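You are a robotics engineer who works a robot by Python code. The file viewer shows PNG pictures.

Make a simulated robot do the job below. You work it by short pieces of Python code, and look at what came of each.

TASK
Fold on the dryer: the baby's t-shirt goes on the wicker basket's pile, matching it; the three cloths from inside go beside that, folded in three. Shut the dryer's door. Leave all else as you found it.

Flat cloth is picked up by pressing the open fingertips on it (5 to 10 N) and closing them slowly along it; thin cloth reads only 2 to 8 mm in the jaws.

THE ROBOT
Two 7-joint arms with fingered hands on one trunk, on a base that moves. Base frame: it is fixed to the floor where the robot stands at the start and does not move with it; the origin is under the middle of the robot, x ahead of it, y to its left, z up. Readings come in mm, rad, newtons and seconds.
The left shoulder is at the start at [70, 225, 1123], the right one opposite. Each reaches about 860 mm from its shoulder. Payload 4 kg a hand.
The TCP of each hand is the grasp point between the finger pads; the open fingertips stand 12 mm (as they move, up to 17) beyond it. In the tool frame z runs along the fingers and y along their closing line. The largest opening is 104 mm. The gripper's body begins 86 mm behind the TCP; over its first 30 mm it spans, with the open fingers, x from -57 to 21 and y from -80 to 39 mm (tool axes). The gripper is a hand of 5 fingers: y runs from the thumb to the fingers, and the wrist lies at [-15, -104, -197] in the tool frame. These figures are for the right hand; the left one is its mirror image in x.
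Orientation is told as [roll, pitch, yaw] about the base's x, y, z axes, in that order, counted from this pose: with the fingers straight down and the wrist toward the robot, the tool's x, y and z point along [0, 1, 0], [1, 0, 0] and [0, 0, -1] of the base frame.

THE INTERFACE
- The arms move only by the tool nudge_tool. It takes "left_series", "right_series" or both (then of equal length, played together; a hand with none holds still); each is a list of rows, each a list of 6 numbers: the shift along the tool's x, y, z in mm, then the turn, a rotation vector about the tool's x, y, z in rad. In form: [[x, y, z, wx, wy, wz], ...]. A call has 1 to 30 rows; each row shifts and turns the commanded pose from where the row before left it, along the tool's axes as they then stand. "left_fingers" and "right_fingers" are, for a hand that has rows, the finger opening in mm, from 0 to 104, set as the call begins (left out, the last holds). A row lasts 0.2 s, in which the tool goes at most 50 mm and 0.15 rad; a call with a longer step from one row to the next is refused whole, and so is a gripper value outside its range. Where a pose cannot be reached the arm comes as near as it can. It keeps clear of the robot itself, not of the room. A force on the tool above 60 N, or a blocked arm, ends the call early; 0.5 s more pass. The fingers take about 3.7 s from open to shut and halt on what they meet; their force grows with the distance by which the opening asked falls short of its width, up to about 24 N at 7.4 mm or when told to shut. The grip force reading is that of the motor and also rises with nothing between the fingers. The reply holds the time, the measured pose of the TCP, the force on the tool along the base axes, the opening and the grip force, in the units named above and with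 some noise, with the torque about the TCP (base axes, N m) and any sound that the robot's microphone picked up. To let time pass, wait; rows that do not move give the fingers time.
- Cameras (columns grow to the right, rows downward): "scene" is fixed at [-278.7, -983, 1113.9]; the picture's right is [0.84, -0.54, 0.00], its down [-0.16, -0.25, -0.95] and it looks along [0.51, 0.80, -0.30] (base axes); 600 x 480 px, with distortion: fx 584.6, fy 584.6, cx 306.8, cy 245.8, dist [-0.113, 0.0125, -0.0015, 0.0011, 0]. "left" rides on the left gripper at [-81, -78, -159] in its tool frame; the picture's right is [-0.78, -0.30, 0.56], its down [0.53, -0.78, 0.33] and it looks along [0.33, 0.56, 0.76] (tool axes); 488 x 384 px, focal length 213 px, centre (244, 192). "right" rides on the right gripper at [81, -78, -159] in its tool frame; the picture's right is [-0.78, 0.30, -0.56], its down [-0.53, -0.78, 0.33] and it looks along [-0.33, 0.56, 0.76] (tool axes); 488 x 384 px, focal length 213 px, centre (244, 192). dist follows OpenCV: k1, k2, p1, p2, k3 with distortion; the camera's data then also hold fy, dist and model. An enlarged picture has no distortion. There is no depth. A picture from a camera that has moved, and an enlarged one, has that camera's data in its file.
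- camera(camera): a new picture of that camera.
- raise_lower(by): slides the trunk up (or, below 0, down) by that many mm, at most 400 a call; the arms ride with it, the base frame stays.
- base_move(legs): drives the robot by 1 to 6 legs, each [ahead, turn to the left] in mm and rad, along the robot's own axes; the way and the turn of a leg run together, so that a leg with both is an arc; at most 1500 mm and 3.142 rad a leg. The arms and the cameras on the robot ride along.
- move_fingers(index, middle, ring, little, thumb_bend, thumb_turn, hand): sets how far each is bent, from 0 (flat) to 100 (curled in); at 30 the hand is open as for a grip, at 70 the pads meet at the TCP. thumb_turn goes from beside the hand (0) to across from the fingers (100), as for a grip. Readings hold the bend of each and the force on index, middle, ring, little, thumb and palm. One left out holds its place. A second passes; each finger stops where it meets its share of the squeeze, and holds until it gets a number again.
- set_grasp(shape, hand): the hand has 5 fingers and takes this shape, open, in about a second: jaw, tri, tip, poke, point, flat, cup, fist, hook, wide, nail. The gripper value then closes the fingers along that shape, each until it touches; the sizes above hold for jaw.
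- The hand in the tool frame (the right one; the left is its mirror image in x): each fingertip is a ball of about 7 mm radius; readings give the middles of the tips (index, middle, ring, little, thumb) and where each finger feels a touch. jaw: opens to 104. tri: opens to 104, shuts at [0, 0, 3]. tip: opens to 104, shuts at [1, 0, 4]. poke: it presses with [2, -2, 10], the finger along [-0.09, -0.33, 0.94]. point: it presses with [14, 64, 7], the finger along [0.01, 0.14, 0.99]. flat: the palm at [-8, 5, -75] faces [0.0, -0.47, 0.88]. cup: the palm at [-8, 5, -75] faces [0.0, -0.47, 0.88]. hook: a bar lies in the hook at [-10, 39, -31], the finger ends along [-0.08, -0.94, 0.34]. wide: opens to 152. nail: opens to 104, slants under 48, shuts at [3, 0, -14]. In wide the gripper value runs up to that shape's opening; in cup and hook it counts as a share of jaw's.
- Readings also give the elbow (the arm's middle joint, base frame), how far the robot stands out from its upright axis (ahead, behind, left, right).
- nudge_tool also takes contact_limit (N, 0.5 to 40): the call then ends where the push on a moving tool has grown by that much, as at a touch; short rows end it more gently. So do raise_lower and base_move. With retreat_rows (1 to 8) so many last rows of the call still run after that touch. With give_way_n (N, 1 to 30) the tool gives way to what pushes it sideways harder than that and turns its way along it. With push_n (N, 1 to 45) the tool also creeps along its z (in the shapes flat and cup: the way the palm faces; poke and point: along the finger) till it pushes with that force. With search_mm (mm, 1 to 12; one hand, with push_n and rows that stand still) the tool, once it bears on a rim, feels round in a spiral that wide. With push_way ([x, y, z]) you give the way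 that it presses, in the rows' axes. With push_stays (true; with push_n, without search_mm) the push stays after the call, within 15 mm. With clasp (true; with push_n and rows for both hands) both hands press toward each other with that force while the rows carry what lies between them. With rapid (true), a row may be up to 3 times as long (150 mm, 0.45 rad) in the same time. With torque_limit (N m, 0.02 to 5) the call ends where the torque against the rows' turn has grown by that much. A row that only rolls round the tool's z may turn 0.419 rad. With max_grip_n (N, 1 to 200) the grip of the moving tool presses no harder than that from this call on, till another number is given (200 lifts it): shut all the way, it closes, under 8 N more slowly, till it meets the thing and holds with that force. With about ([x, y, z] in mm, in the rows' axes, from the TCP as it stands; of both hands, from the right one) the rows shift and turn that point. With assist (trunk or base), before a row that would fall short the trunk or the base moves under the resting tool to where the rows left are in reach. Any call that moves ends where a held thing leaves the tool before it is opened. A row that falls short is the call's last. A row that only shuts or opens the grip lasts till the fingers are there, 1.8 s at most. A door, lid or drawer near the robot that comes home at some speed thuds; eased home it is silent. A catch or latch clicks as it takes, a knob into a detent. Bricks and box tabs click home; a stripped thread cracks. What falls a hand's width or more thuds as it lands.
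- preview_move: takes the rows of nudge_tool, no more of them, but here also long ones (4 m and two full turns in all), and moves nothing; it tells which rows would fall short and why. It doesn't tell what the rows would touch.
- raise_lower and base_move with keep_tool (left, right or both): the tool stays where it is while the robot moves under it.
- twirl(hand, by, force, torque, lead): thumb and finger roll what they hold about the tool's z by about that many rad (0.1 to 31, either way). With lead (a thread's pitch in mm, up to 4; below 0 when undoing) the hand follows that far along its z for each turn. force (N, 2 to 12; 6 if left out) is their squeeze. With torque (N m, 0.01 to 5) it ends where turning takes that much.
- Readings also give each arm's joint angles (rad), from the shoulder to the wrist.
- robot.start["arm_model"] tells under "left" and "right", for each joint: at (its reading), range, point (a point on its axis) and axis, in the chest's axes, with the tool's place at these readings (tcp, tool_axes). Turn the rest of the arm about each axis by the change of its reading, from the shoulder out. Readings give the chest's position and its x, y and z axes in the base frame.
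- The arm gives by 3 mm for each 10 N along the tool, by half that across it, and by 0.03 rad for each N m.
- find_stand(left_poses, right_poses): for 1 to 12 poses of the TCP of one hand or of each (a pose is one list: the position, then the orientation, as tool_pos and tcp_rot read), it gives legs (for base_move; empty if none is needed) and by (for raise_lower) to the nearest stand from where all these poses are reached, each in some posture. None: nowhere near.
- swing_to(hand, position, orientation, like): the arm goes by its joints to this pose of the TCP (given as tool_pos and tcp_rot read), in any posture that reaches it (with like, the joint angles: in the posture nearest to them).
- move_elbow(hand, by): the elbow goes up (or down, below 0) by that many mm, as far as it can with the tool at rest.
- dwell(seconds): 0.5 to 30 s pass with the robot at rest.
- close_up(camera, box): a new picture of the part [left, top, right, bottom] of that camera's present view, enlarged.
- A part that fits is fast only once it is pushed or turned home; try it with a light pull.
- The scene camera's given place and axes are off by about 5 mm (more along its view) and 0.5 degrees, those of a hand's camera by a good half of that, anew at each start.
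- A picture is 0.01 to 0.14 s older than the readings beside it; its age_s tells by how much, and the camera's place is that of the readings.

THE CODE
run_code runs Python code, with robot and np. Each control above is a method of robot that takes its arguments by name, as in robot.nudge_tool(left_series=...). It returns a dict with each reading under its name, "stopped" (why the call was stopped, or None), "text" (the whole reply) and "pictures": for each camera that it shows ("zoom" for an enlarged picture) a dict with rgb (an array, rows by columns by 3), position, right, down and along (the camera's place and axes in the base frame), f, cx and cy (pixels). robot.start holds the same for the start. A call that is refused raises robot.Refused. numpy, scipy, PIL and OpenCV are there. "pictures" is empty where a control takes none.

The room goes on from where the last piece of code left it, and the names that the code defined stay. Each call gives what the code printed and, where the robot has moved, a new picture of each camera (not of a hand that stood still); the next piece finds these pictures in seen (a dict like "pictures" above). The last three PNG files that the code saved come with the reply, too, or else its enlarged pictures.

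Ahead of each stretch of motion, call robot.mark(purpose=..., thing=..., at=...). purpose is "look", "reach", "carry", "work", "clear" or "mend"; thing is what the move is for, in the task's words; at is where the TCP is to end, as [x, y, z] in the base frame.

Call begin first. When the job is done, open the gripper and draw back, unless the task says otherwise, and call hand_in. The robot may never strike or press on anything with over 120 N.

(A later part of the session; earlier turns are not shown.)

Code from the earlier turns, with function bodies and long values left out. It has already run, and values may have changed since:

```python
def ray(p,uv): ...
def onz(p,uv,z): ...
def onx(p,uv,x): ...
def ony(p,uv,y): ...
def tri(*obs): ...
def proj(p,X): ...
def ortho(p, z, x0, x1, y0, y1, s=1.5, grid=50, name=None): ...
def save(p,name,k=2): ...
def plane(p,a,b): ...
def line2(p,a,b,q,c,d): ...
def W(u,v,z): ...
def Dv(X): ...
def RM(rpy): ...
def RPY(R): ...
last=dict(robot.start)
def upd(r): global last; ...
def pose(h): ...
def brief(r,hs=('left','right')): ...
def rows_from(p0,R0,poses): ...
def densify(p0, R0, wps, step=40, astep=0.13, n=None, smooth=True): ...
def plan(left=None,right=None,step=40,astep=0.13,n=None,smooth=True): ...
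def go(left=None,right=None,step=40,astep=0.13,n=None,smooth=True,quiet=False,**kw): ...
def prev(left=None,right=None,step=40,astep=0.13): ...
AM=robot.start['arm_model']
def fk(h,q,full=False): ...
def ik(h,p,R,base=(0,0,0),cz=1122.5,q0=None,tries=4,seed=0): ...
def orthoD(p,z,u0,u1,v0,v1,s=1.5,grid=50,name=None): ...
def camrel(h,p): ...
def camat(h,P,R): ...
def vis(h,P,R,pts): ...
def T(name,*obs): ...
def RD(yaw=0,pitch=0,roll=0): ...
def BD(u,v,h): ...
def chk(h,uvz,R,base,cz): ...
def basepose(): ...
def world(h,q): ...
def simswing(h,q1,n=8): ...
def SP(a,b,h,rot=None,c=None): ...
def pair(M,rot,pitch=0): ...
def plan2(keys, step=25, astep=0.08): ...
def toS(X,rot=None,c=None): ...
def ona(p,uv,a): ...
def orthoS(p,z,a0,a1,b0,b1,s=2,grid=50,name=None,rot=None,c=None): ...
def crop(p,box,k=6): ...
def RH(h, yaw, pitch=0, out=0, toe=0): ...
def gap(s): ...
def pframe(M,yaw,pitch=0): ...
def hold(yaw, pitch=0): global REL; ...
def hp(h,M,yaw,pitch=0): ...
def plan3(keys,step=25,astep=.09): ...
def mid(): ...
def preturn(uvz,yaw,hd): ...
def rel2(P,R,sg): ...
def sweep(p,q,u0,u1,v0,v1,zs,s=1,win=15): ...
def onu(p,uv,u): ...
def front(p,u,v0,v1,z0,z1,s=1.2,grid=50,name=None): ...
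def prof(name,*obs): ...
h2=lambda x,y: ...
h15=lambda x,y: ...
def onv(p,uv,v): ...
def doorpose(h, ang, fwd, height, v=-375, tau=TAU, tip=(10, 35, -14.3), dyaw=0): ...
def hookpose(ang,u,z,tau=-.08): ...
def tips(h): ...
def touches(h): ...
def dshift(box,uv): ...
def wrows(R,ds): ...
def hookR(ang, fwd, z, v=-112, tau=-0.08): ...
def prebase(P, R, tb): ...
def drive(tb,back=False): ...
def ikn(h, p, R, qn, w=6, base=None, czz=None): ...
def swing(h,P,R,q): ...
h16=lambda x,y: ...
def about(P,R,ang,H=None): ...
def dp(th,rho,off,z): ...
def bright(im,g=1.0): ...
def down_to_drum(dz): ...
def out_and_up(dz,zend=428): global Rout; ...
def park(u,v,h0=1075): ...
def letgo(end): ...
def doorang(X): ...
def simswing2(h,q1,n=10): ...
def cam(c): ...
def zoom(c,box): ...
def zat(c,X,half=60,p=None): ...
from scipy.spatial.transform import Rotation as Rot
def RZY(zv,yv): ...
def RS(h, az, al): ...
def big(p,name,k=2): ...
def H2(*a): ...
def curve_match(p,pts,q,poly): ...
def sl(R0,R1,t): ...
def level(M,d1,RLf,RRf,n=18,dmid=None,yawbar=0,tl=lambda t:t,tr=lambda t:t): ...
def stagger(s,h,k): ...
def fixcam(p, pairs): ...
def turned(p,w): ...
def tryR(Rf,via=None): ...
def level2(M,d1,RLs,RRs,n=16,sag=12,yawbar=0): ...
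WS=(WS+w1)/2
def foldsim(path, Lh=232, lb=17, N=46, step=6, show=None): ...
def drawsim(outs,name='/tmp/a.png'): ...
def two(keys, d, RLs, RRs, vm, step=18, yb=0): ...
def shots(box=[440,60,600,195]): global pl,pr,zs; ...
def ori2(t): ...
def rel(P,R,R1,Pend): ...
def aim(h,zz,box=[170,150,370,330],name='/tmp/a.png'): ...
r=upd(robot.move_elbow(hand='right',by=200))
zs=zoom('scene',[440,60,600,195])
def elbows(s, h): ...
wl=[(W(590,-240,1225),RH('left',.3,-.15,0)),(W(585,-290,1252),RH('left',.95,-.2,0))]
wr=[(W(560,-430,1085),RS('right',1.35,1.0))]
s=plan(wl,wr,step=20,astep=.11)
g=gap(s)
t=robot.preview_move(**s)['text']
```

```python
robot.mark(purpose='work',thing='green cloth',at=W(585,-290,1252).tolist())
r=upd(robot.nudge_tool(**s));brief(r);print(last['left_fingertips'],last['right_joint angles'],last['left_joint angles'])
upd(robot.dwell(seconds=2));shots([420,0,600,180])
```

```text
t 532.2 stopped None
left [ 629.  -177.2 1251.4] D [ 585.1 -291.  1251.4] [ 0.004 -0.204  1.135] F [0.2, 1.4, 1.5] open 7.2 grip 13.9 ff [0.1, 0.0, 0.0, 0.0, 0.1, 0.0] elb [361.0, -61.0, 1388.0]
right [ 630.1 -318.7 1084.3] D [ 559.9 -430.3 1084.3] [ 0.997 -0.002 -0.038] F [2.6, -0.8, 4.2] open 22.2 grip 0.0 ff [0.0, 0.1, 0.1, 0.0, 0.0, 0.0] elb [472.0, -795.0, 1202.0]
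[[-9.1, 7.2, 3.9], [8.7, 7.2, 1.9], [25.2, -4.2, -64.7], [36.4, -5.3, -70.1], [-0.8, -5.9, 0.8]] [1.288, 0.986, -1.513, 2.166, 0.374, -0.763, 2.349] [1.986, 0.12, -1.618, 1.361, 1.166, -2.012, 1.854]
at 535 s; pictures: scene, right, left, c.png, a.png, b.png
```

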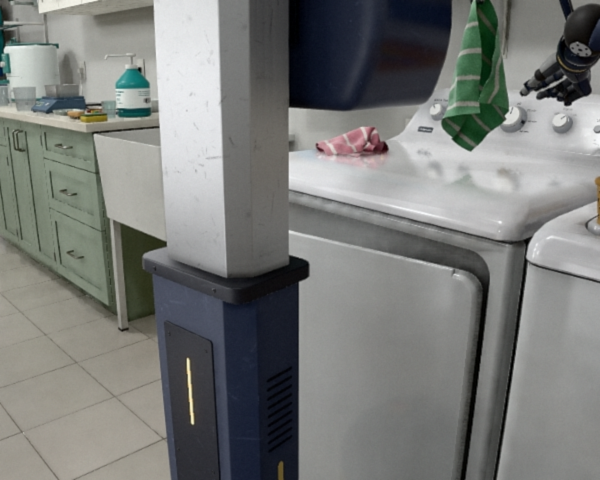

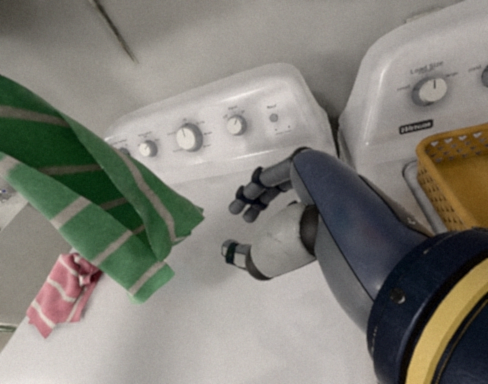

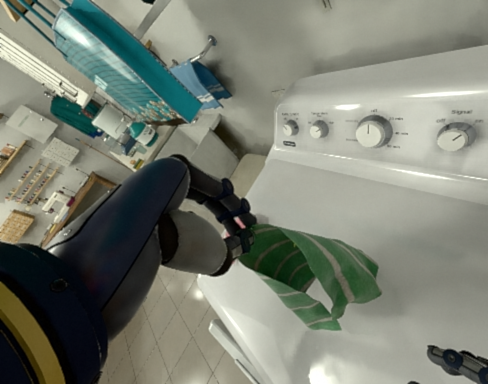

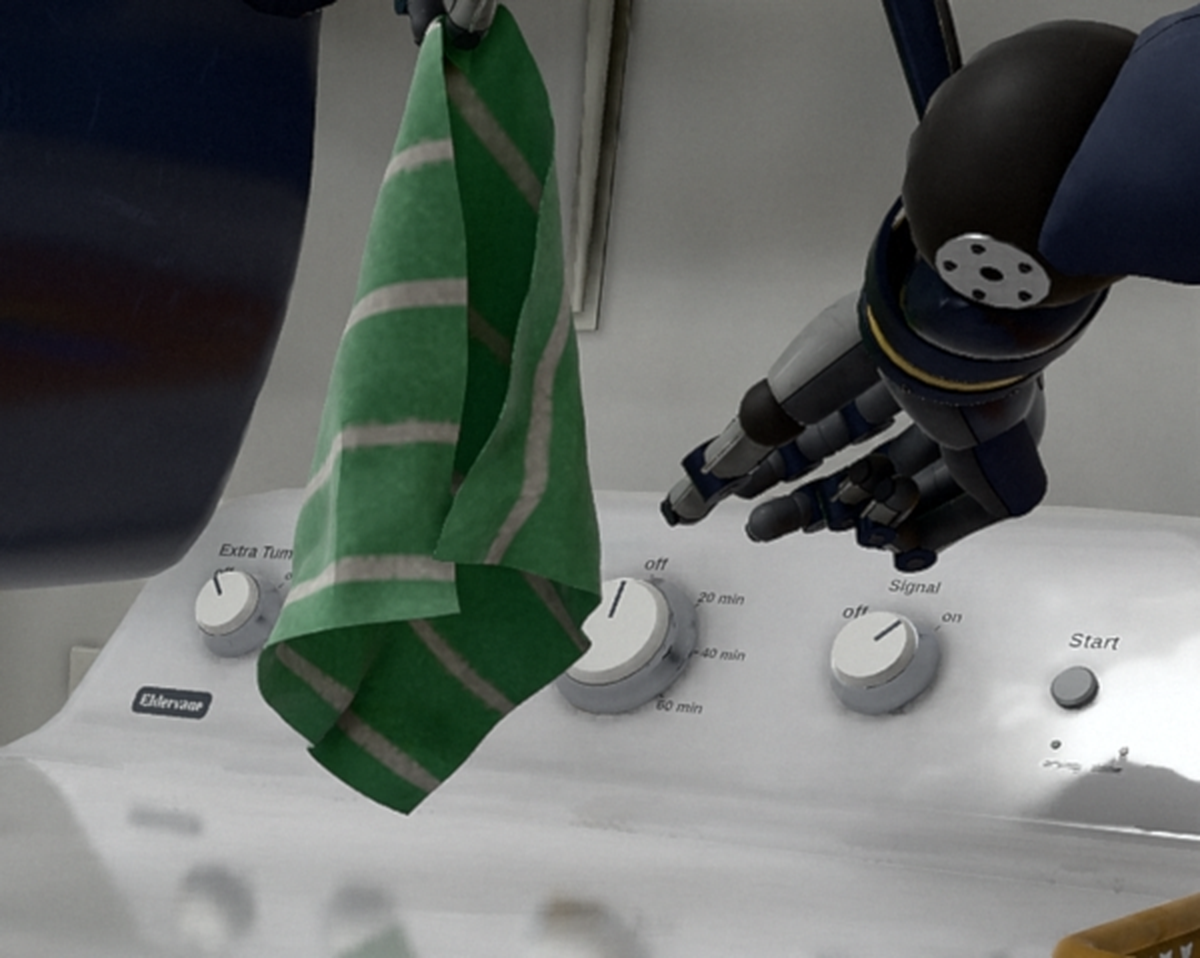

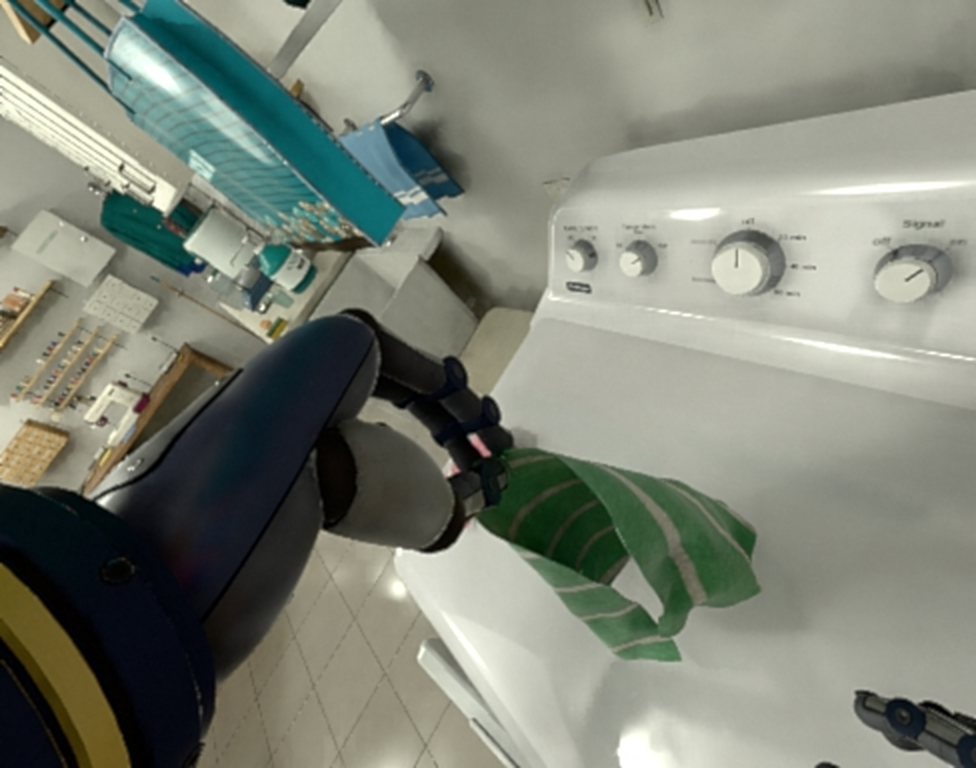

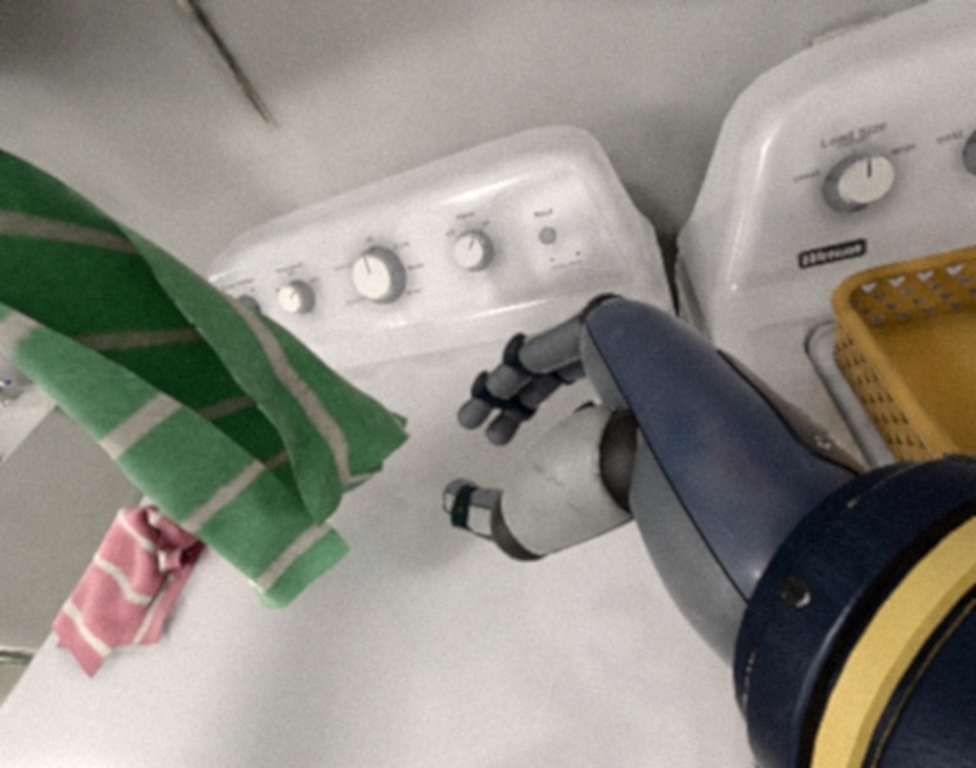

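```python
zs=turned(zoom('scene',[445,65,535,137]),WS);zr=zoom('right',[90,190,230,312]);zl=zoom('left',[280,250,400,345])
big(zs,'/tmp/c.png');big(zr,'/tmp/b.png');big(zl,'/tmp/a.png')
```

```text
at 536 s; pictures: c.png, b.png, a.png
```

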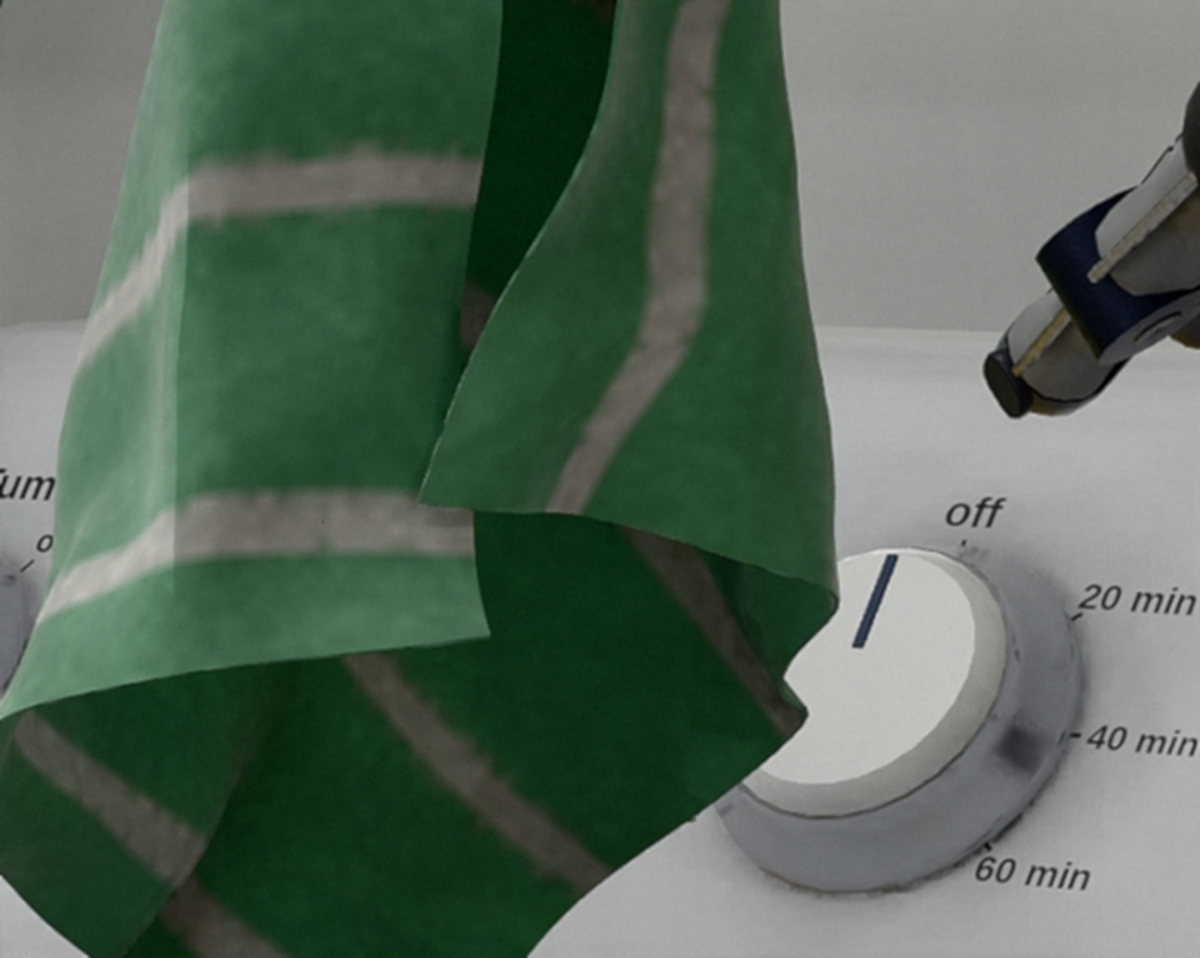

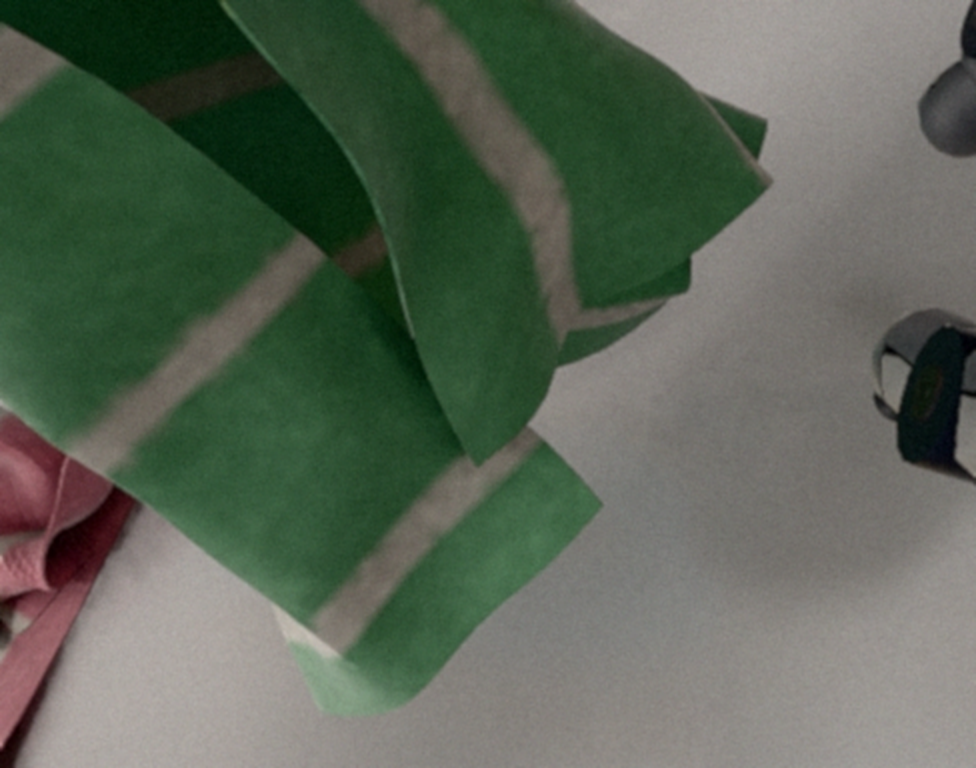

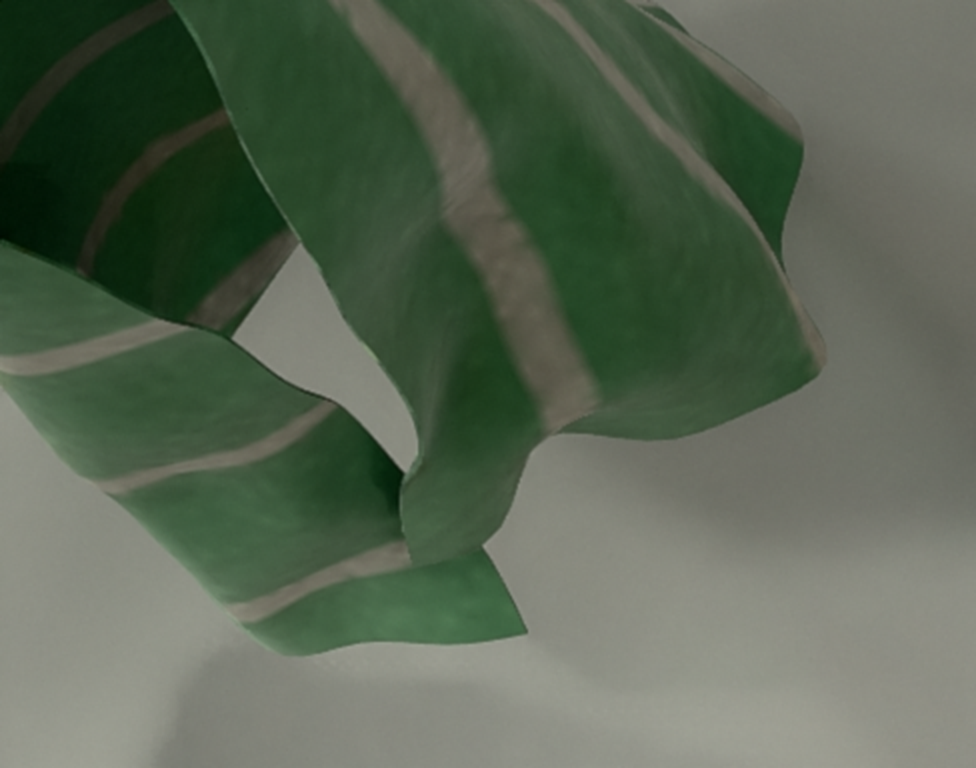

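```python
def handfix(p,h):
    # shift of each hand camera, found from its own fingertips earlier
    R=pose(h)[1];q=dict(p);q['position']=np.array(p['position'])+HF[h]@np.array([p['right'],p['down'],p['along']]) if False else np.array(p['position'])+R@HF[h];return q
c0=cam('right');Rr_=pose('right')[1];Bc=np.array([c0['right'],c0['down'],c0['along']])
c1=cam('left');Rl_=pose('left')[1];Bl=np.array([c1['right'],c1['down'],c1['along']])
# tips were seen about (-1.0,-3.8) px (right) and (-3,0) px (left) from where they should be, at about 190 mm
HF={'right':Rr_.T@(Bc.T@np.array([1.0,3.8,0])*190/213),'left':Rl_.T@(Bl.T@np.array([3.0,0,0])*190/213)}
zr1=handfix(zr,'right');zl1=handfix(zl,'left')
print(proj(zs,W(*tips('right')[4]))*2,proj(zr1,W(*tips('right')[4]))*2)
C=T('C',(zs,H2(490,636)),(zr1,H2(603,504)),(zl1,H2(528,632)))
T('C s5 low',(zs,H2(474,556)),(zr1,H2(545,440)))
T('s5 fold',(zs,H2(175,560)),(zr1,H2(340,657)),(zl1,H2(240,622)))
T('s4 edge',(zs,H2(476,205)),(zr1,H2(325,258)),(zl1,H2(336,407)))
A=T('A',(zs,H2(420,502)),(zr1,H2(479,466)),(zl1,H2(413,563)))
T('A s1',(zs,H2(548,512)),(zr1,H2(560,345)),(zl1,H2(545,435)))
T('A s1b',(zs,H2(583,516)),(zl1,H2(600,405)))
T('A s2',(zs,H2(836,592)),(zr1,H2(773,183)),(zl1,H2(822,370)))
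```

```text
[[1052.794  361.   ]] [[931.519 360.368]]
C D [ 544.6 -339.5 1040.7] [1.5, 2.3, 2.0]
C s5 low D [ 549.4 -334.3 1052.7] [0.2, 0.2]
s5 fold D [ 516.6 -303.4 1051.1] [1.5, 2.7, 2.2]
s4 edge D [ 562.  -320.5 1101.3] [1.7, 1.8, 1.6]
A D [ 544.7 -326.1 1059.3] [1.6, 2.2, 1.9]
A s1 D [ 571.2 -332.3 1056.2] [2.2, 4.5, 3.5]
A s1b D [ 582.7 -335.2 1056.7] [2.2, 2.2]
A s2 D [ 606.5 -361.  1045.3] [1.5, 2.2, 2.1]
at 536 s; pictures: none, as the robot has not moved
```

```python
RRa=RS('right',1.55,1.25)
wl=[(W(600,-310,1252),RH('left',.35,-.2,0))]
wr=[(W(541,-385,1058),RRa)]
s=plan(wl,wr,step=12,astep=.07);g=gap(s);print(g);t=robot.preview_move(**s)['text'];print(t[:60])
m,zz=elbows(s,'right')
def look3(hh,X,half=45):
    global zs,zr,zl
    zs=turned(zat('scene',X,half*.75),WS);zr=handfix(zat('right',X,half*1.3),'right');zl=handfix(zat('left',X,half),'left')
    big(zs,'/tmp/c.png');big(zr,'/tmp/b.png');big(zl,'/tmp/a.png')
if g.min()>10 and t.startswith('every') and m>.15 and zz>1150:
    robot.mark(purpose='reach',thing='green cloth',at=W(539,-313,1046).tolist())
    r=upd(robot.nudge_tool(**s));brief(r);print(last['right_joint angles'],tips('right')[[0,1,4]])
    upd(robot.dwell(seconds=1.5));look3('right',W(540,-340,1050))
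```

```text
[136. 144. 149. 150. 153. 156. 160. 165. 171.]
every row is in reach
left fingertips at the last pose, as n
right margin 0.23 err 0.0 lowest elbow 1168 end q [ 1.14  0.93 -1.56  2.03 -0.13 -0.36  2.77] [ 317. -856. 1168.]
t 538.0 stopped None
left [ 647.5 -192.6 1251.8] D [ 600.4 -309.6 1251.8] [ 0.    -0.199  0.543] F [0.2, 1.4, 1.1] open 7.2 grip 13.2 ff [0.0, 0.0, 0.0, 0.0, 0.1, 0.1] elb [328.0, -9.0, 1401.0]
right [ 602.7 -278.  1057.9] D [ 540.5 -385.2 1057.9] [1.251 0.004 0.166] F [2.4, 0.5, 3.4] open 22.2 grip 0.1 ff [0.1, 0.1, 0.0, 0.0, 0.0, 0.1] elb [459.0, -785.0, 1140.0]
[0.986, 0.922, -1.367, 2.033, 0.08, -0.365, 2.494] [[ 558.3 -379.3 1064.9]
 [ 559.4 -384.5 1048.9]
 [ 521.9 -381.5 1057.1]]
at 540 s; pictures: scene, right, left, c.png, b.png, a.png
```

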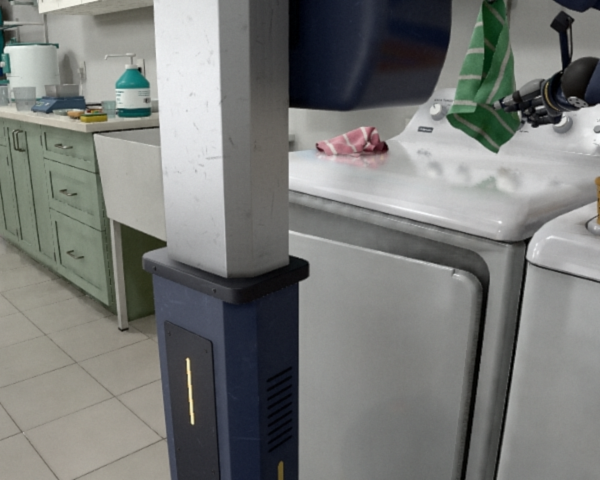

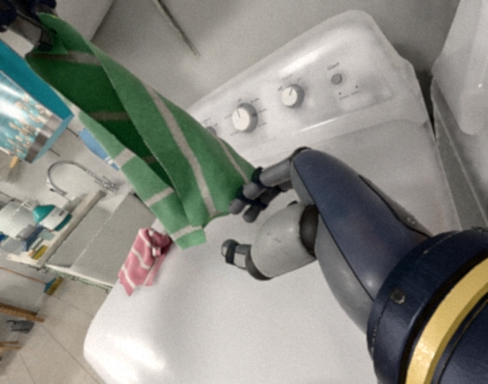

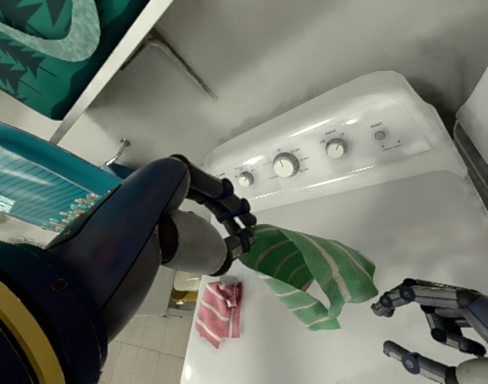

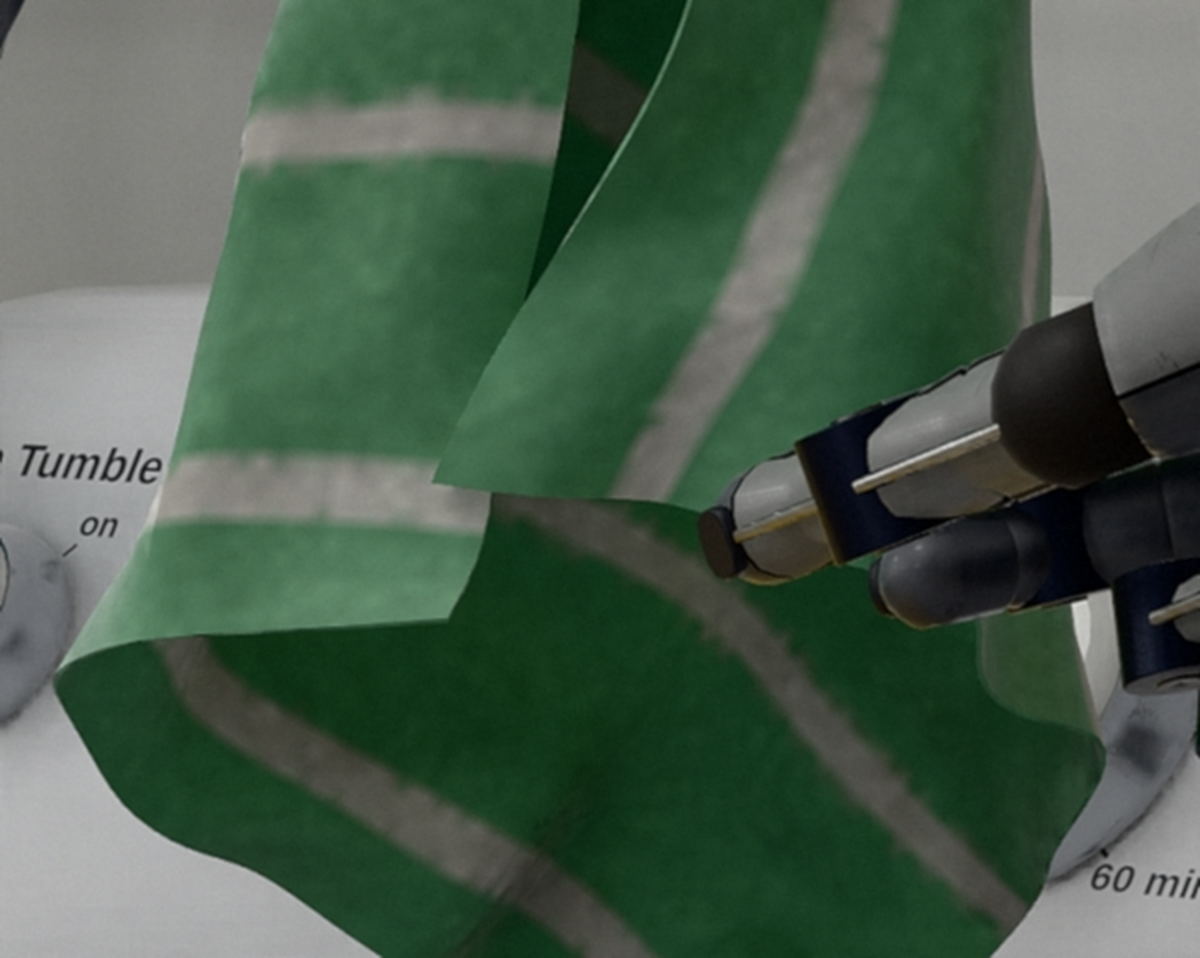

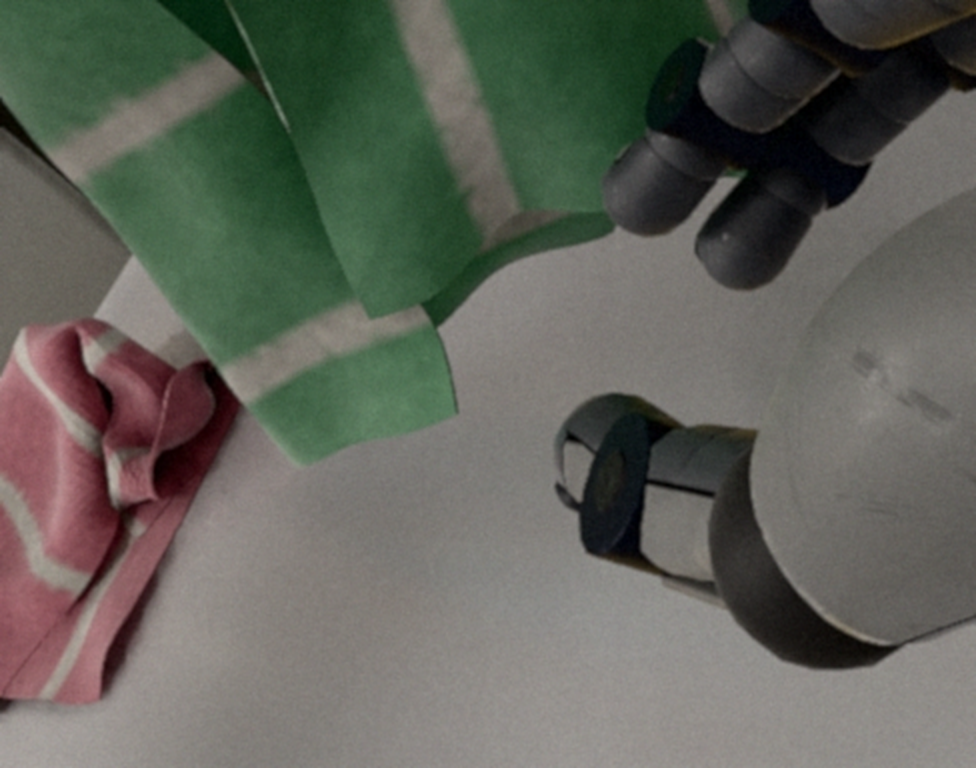

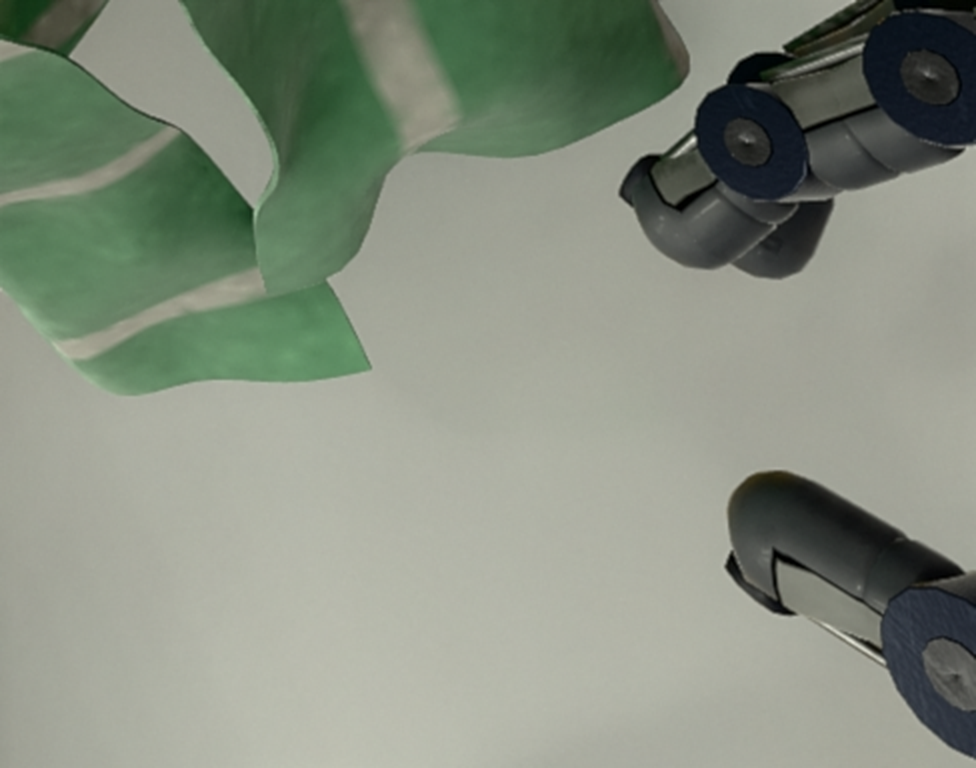

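```python
tp=tips('right')
th=T('thumb',(zs,H2(775,525)),(zr,H2(610,445)),(zl,H2(778,520)));print(tp[4])
ix=T('index',(zr,H2(650,188)),(zl,H2(690,222)));print(tp[0])
C=T('C',(zs,H2(448,619)),(zr,H2(458,412)),(zl,H2(372,369)))
T('C s5 low',(zs,H2(485,533)),(zr,H2(432,322)))
T('s5 fold',(zs,H2(155,522)),(zr,H2(243,405)),(zl,H2(70,358)))
T('bottom mid',(zs,H2(200,636)),(zl,H2(200,382)))
A=T('A',(zs,H2(434,482)),(zr,H2(371,319)),(zl,H2(266,292)))
T('A s1',(zs,H2(610,496)),(zr,H2(483,247)),(zl,H2(405,153)))
T('A s1b',(zs,H2(668,502)),(zr,H2(520,212)),(zl,H2(461,120)))
```

```text
thumb D [ 526.1 -378.2 1056.1] [1.9, 2.9, 2.2]
[ 522.2 -381.5 1056.9]
index D [ 561.9 -374.8 1061.4] [0.1, 0.1]
[ 558.6 -379.3 1064.7]
C D [ 539.8 -324.2 1040.9] [1.5, 2.4, 1.8]
C s5 low D [ 547.4 -325.6 1053.1] [0.0, 0.0]
s5 fold D [ 536.6 -278.8 1052.3] [1.4, 2.6, 1.9]
bottom mid D [ 536.  -291.8 1037.4] [2.3, 2.3]
A D [ 548.2 -314.8 1058.6] [1.7, 2.4, 1.8]
A s1 D [ 565.2 -334.3 1056.3] [1.6, 5.2, 5.3]
A s1b D [ 570.1 -341.7 1056.3] [1.9, 4.5, 5.9]
at 540 s; pictures: none, as the robot has not moved
```

```python
RRa=RS('right',1.62,1.3)
wr=[(W(538,-350,1041),RRa),(W(538,-318,1041),RRa),(W(539,-317,1047.5),RRa)]
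s=plan(None,wr,step=12,smooth=False);m,zz=elbows(s,'right')
if m>.15 and zz>1100:
    r=upd(robot.nudge_tool(**s,right_fingers=16));brief(r,['right']);print(tips('right')[[0,1,4]],Dv(last['right_elbow']).round())
    look3('right',W(540,-325,1050))
```

```text
right margin 0.41 err 0.0 lowest elbow 1115 end q [ 1.    0.73 -1.41  1.91 -0.03 -0.34  2.57] [ 337. -806. 1117.]
t 541.3 stopped None
right [ 588.3 -210.4 1047.4] D [ 538.9 -316.1 1047.4] [ 1.3   -0.002  0.234] F [3.6, 0.8, 2.7] open 14.2 grip 0.2 ff [0.0, 0.0, 0.1, 0.0, 0.0, 0.0] elb [479.0, -729.0, 1111.0]
[[ 552.3 -309.1 1055.1]
 [ 553.8 -313.2 1037.9]
 [ 523.4 -313.9 1046.1]] [ 335. -805. 1111.]
at 541 s; pictures: scene, right, c.png, b.png, a.png
```

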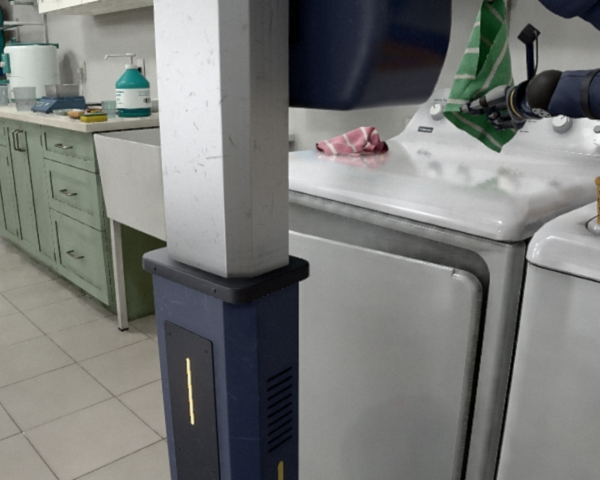

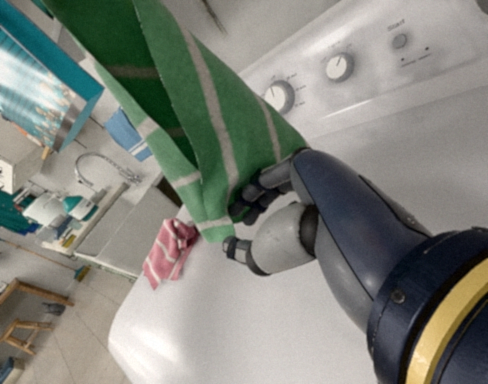

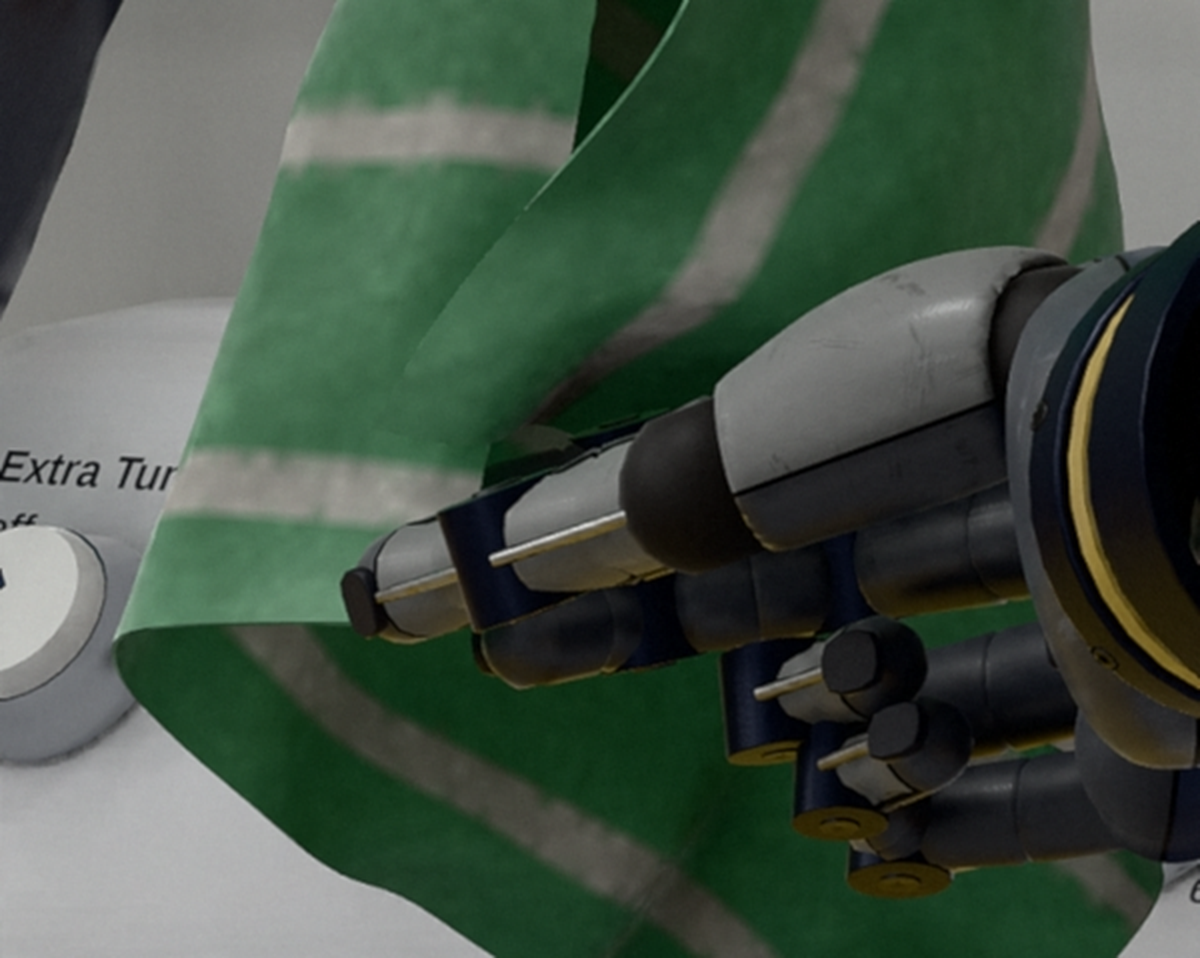

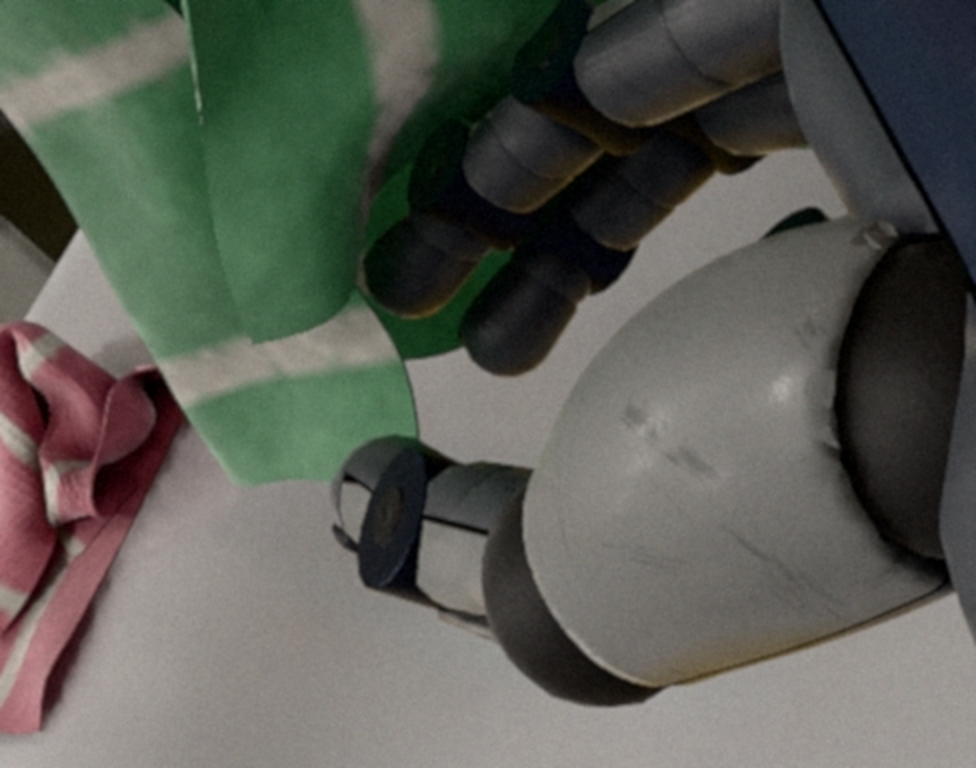

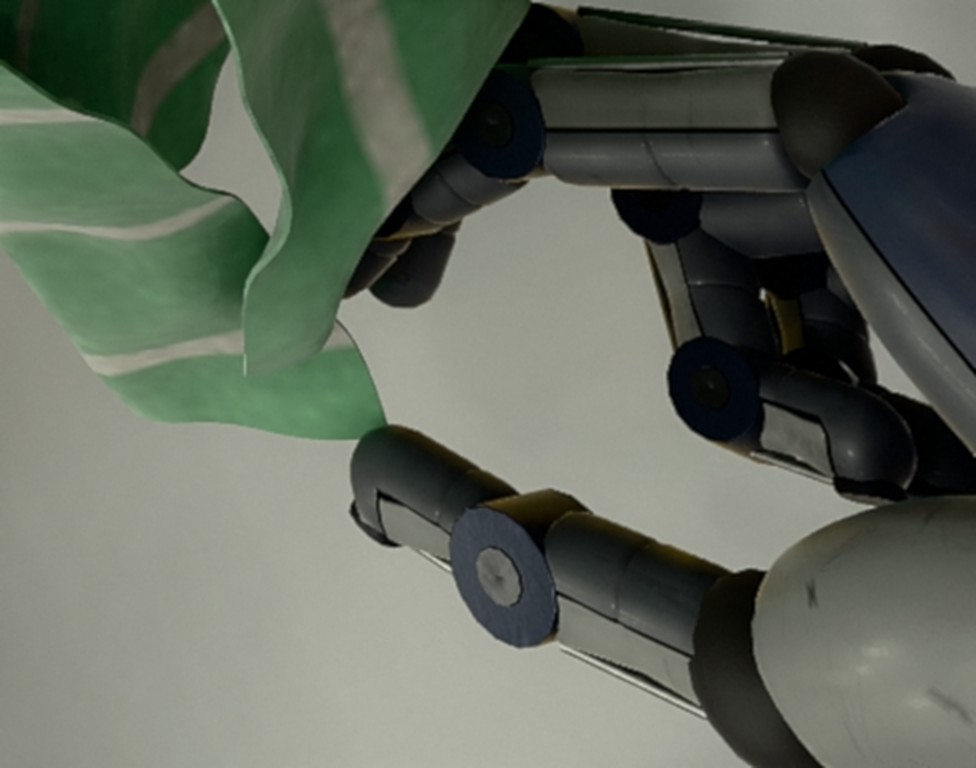

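```python
P,R=pose('left')
r=go(left=[(P+W(0,-22,0),R)],step=7)
look3('right',W(540,-325,1050))
```

```text
t 543.2 stopped None
left [ 651.2 -213.7 1252.4] D [ 600.1 -331.  1252.4] [ 0.    -0.199  0.546] F [0.7, 1.4, 2.0] open 7.2 grip 14.2 ff [0.0, 0.0, 0.0, 0.0, 0.0, 0.0] elb [338.0, -25.0, 1402.0]
at 544 s; pictures: scene, left, c.png, b.png, a.png
```

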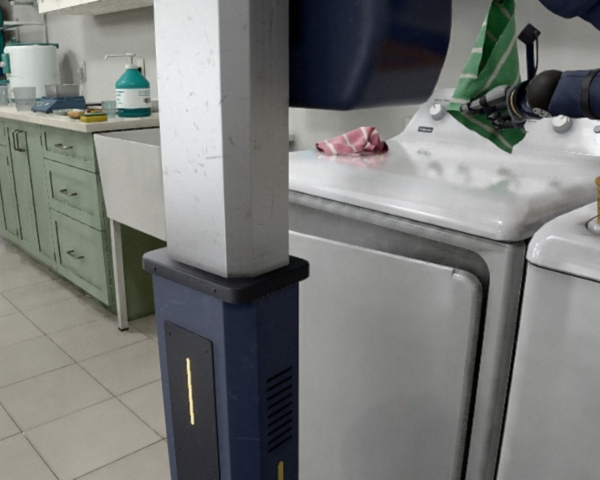

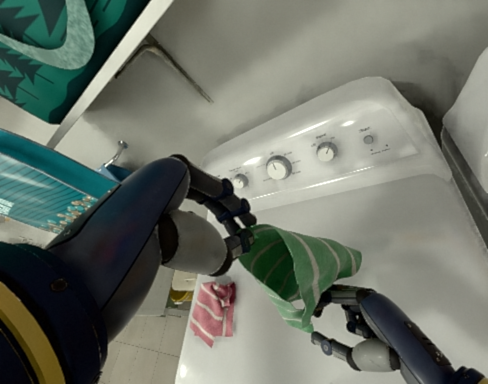

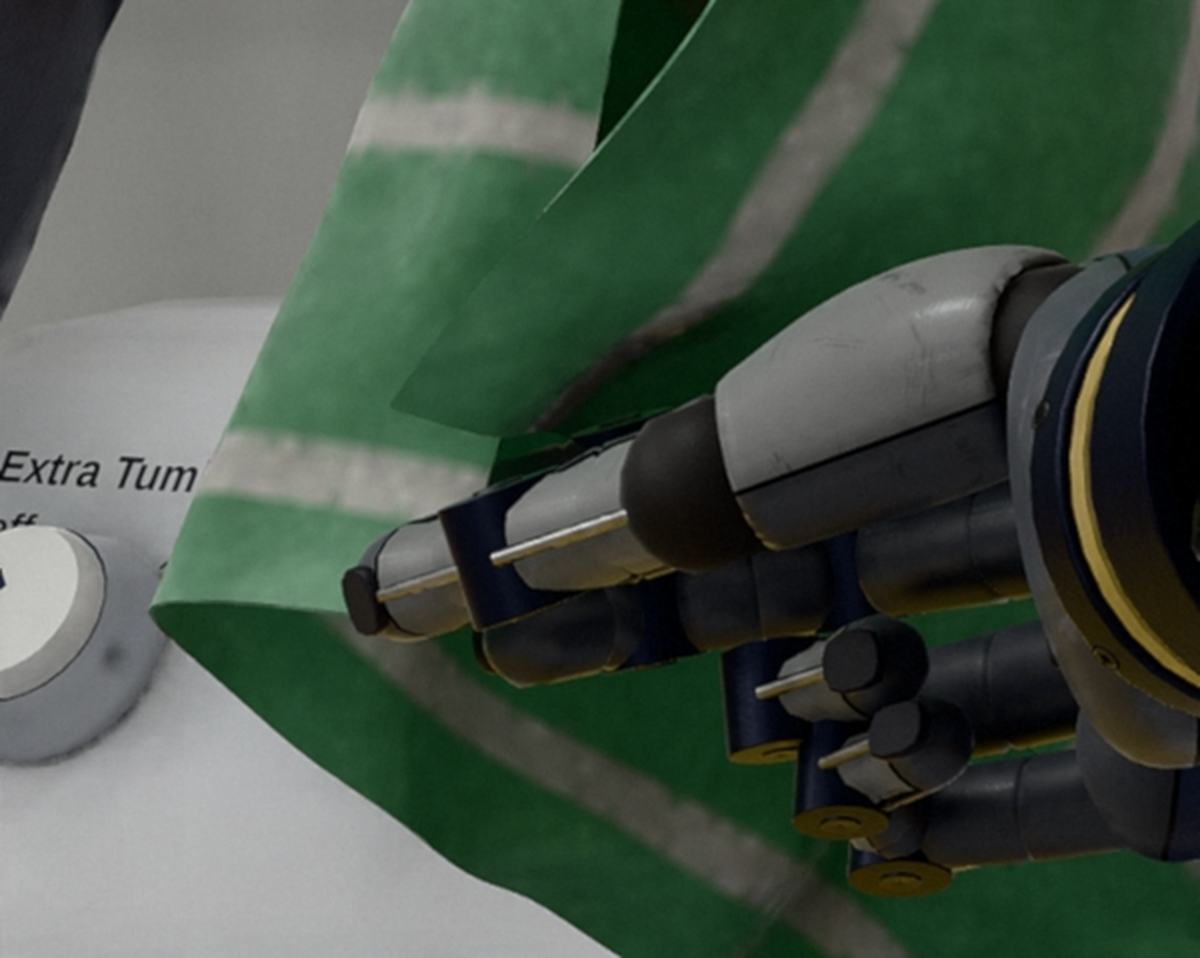

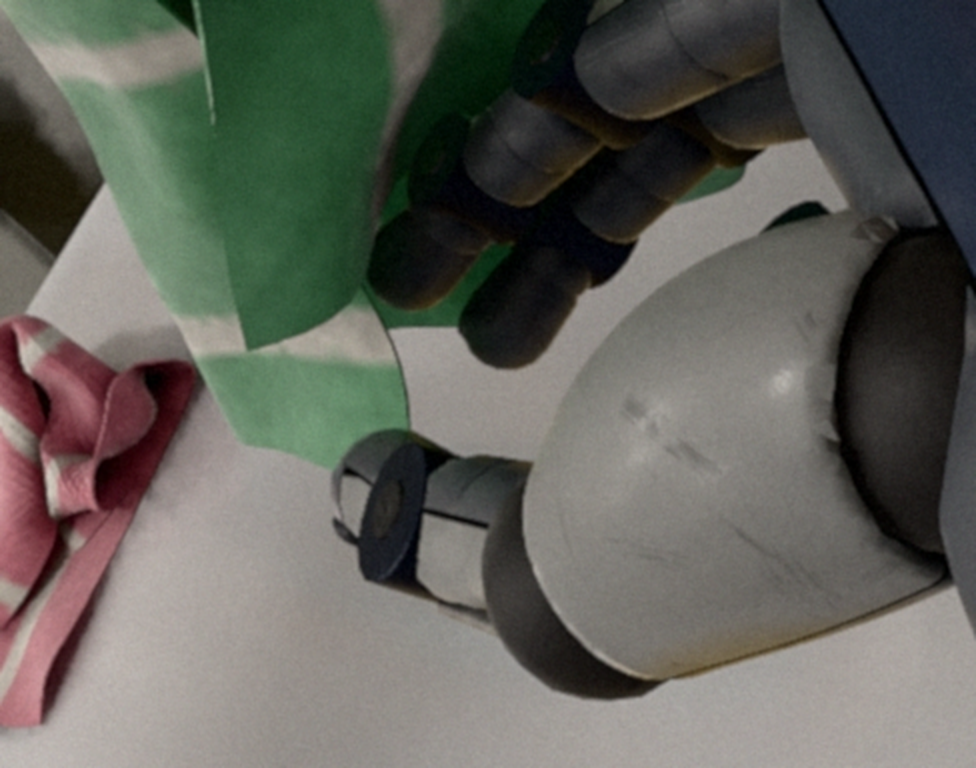

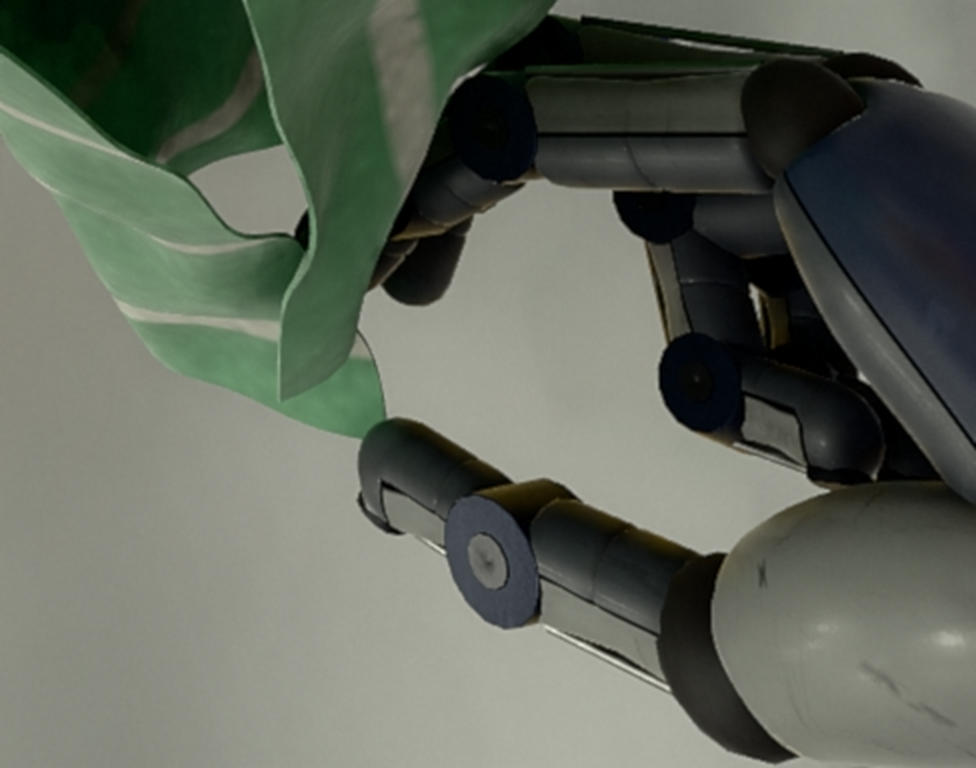

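```python
P,R=pose('left')
ps=[(P+W(0,0,7),R),(P+W(0,3,14),R),(P+W(0,8,16),R),(P+W(0,13,16),R),(P+W(0,16,16),R),(P+W(0,16,16),R),(P+W(0,16,12),R),(P+W(0,16,5),R),(P+W(0,16,-1),R)]
r=upd(robot.nudge_tool(left_series=rows_from(P,R,ps)));brief(r,['left'])
look3('right',W(540,-325,1050))
```

```text
t 546.4 stopped None
left [ 648.7 -198.1 1251.2] D [ 600.6 -315.2 1251.2] [ 0.    -0.199  0.545] F [0.1, 2.7, 5.3] open 7.2 grip 14.4 ff [0.0, 0.1, 0.0, 0.1, 0.1, 0.0] elb [332.0, -12.0, 1398.0]
at 547 s; pictures: scene, left, c.png, b.png, a.png
```

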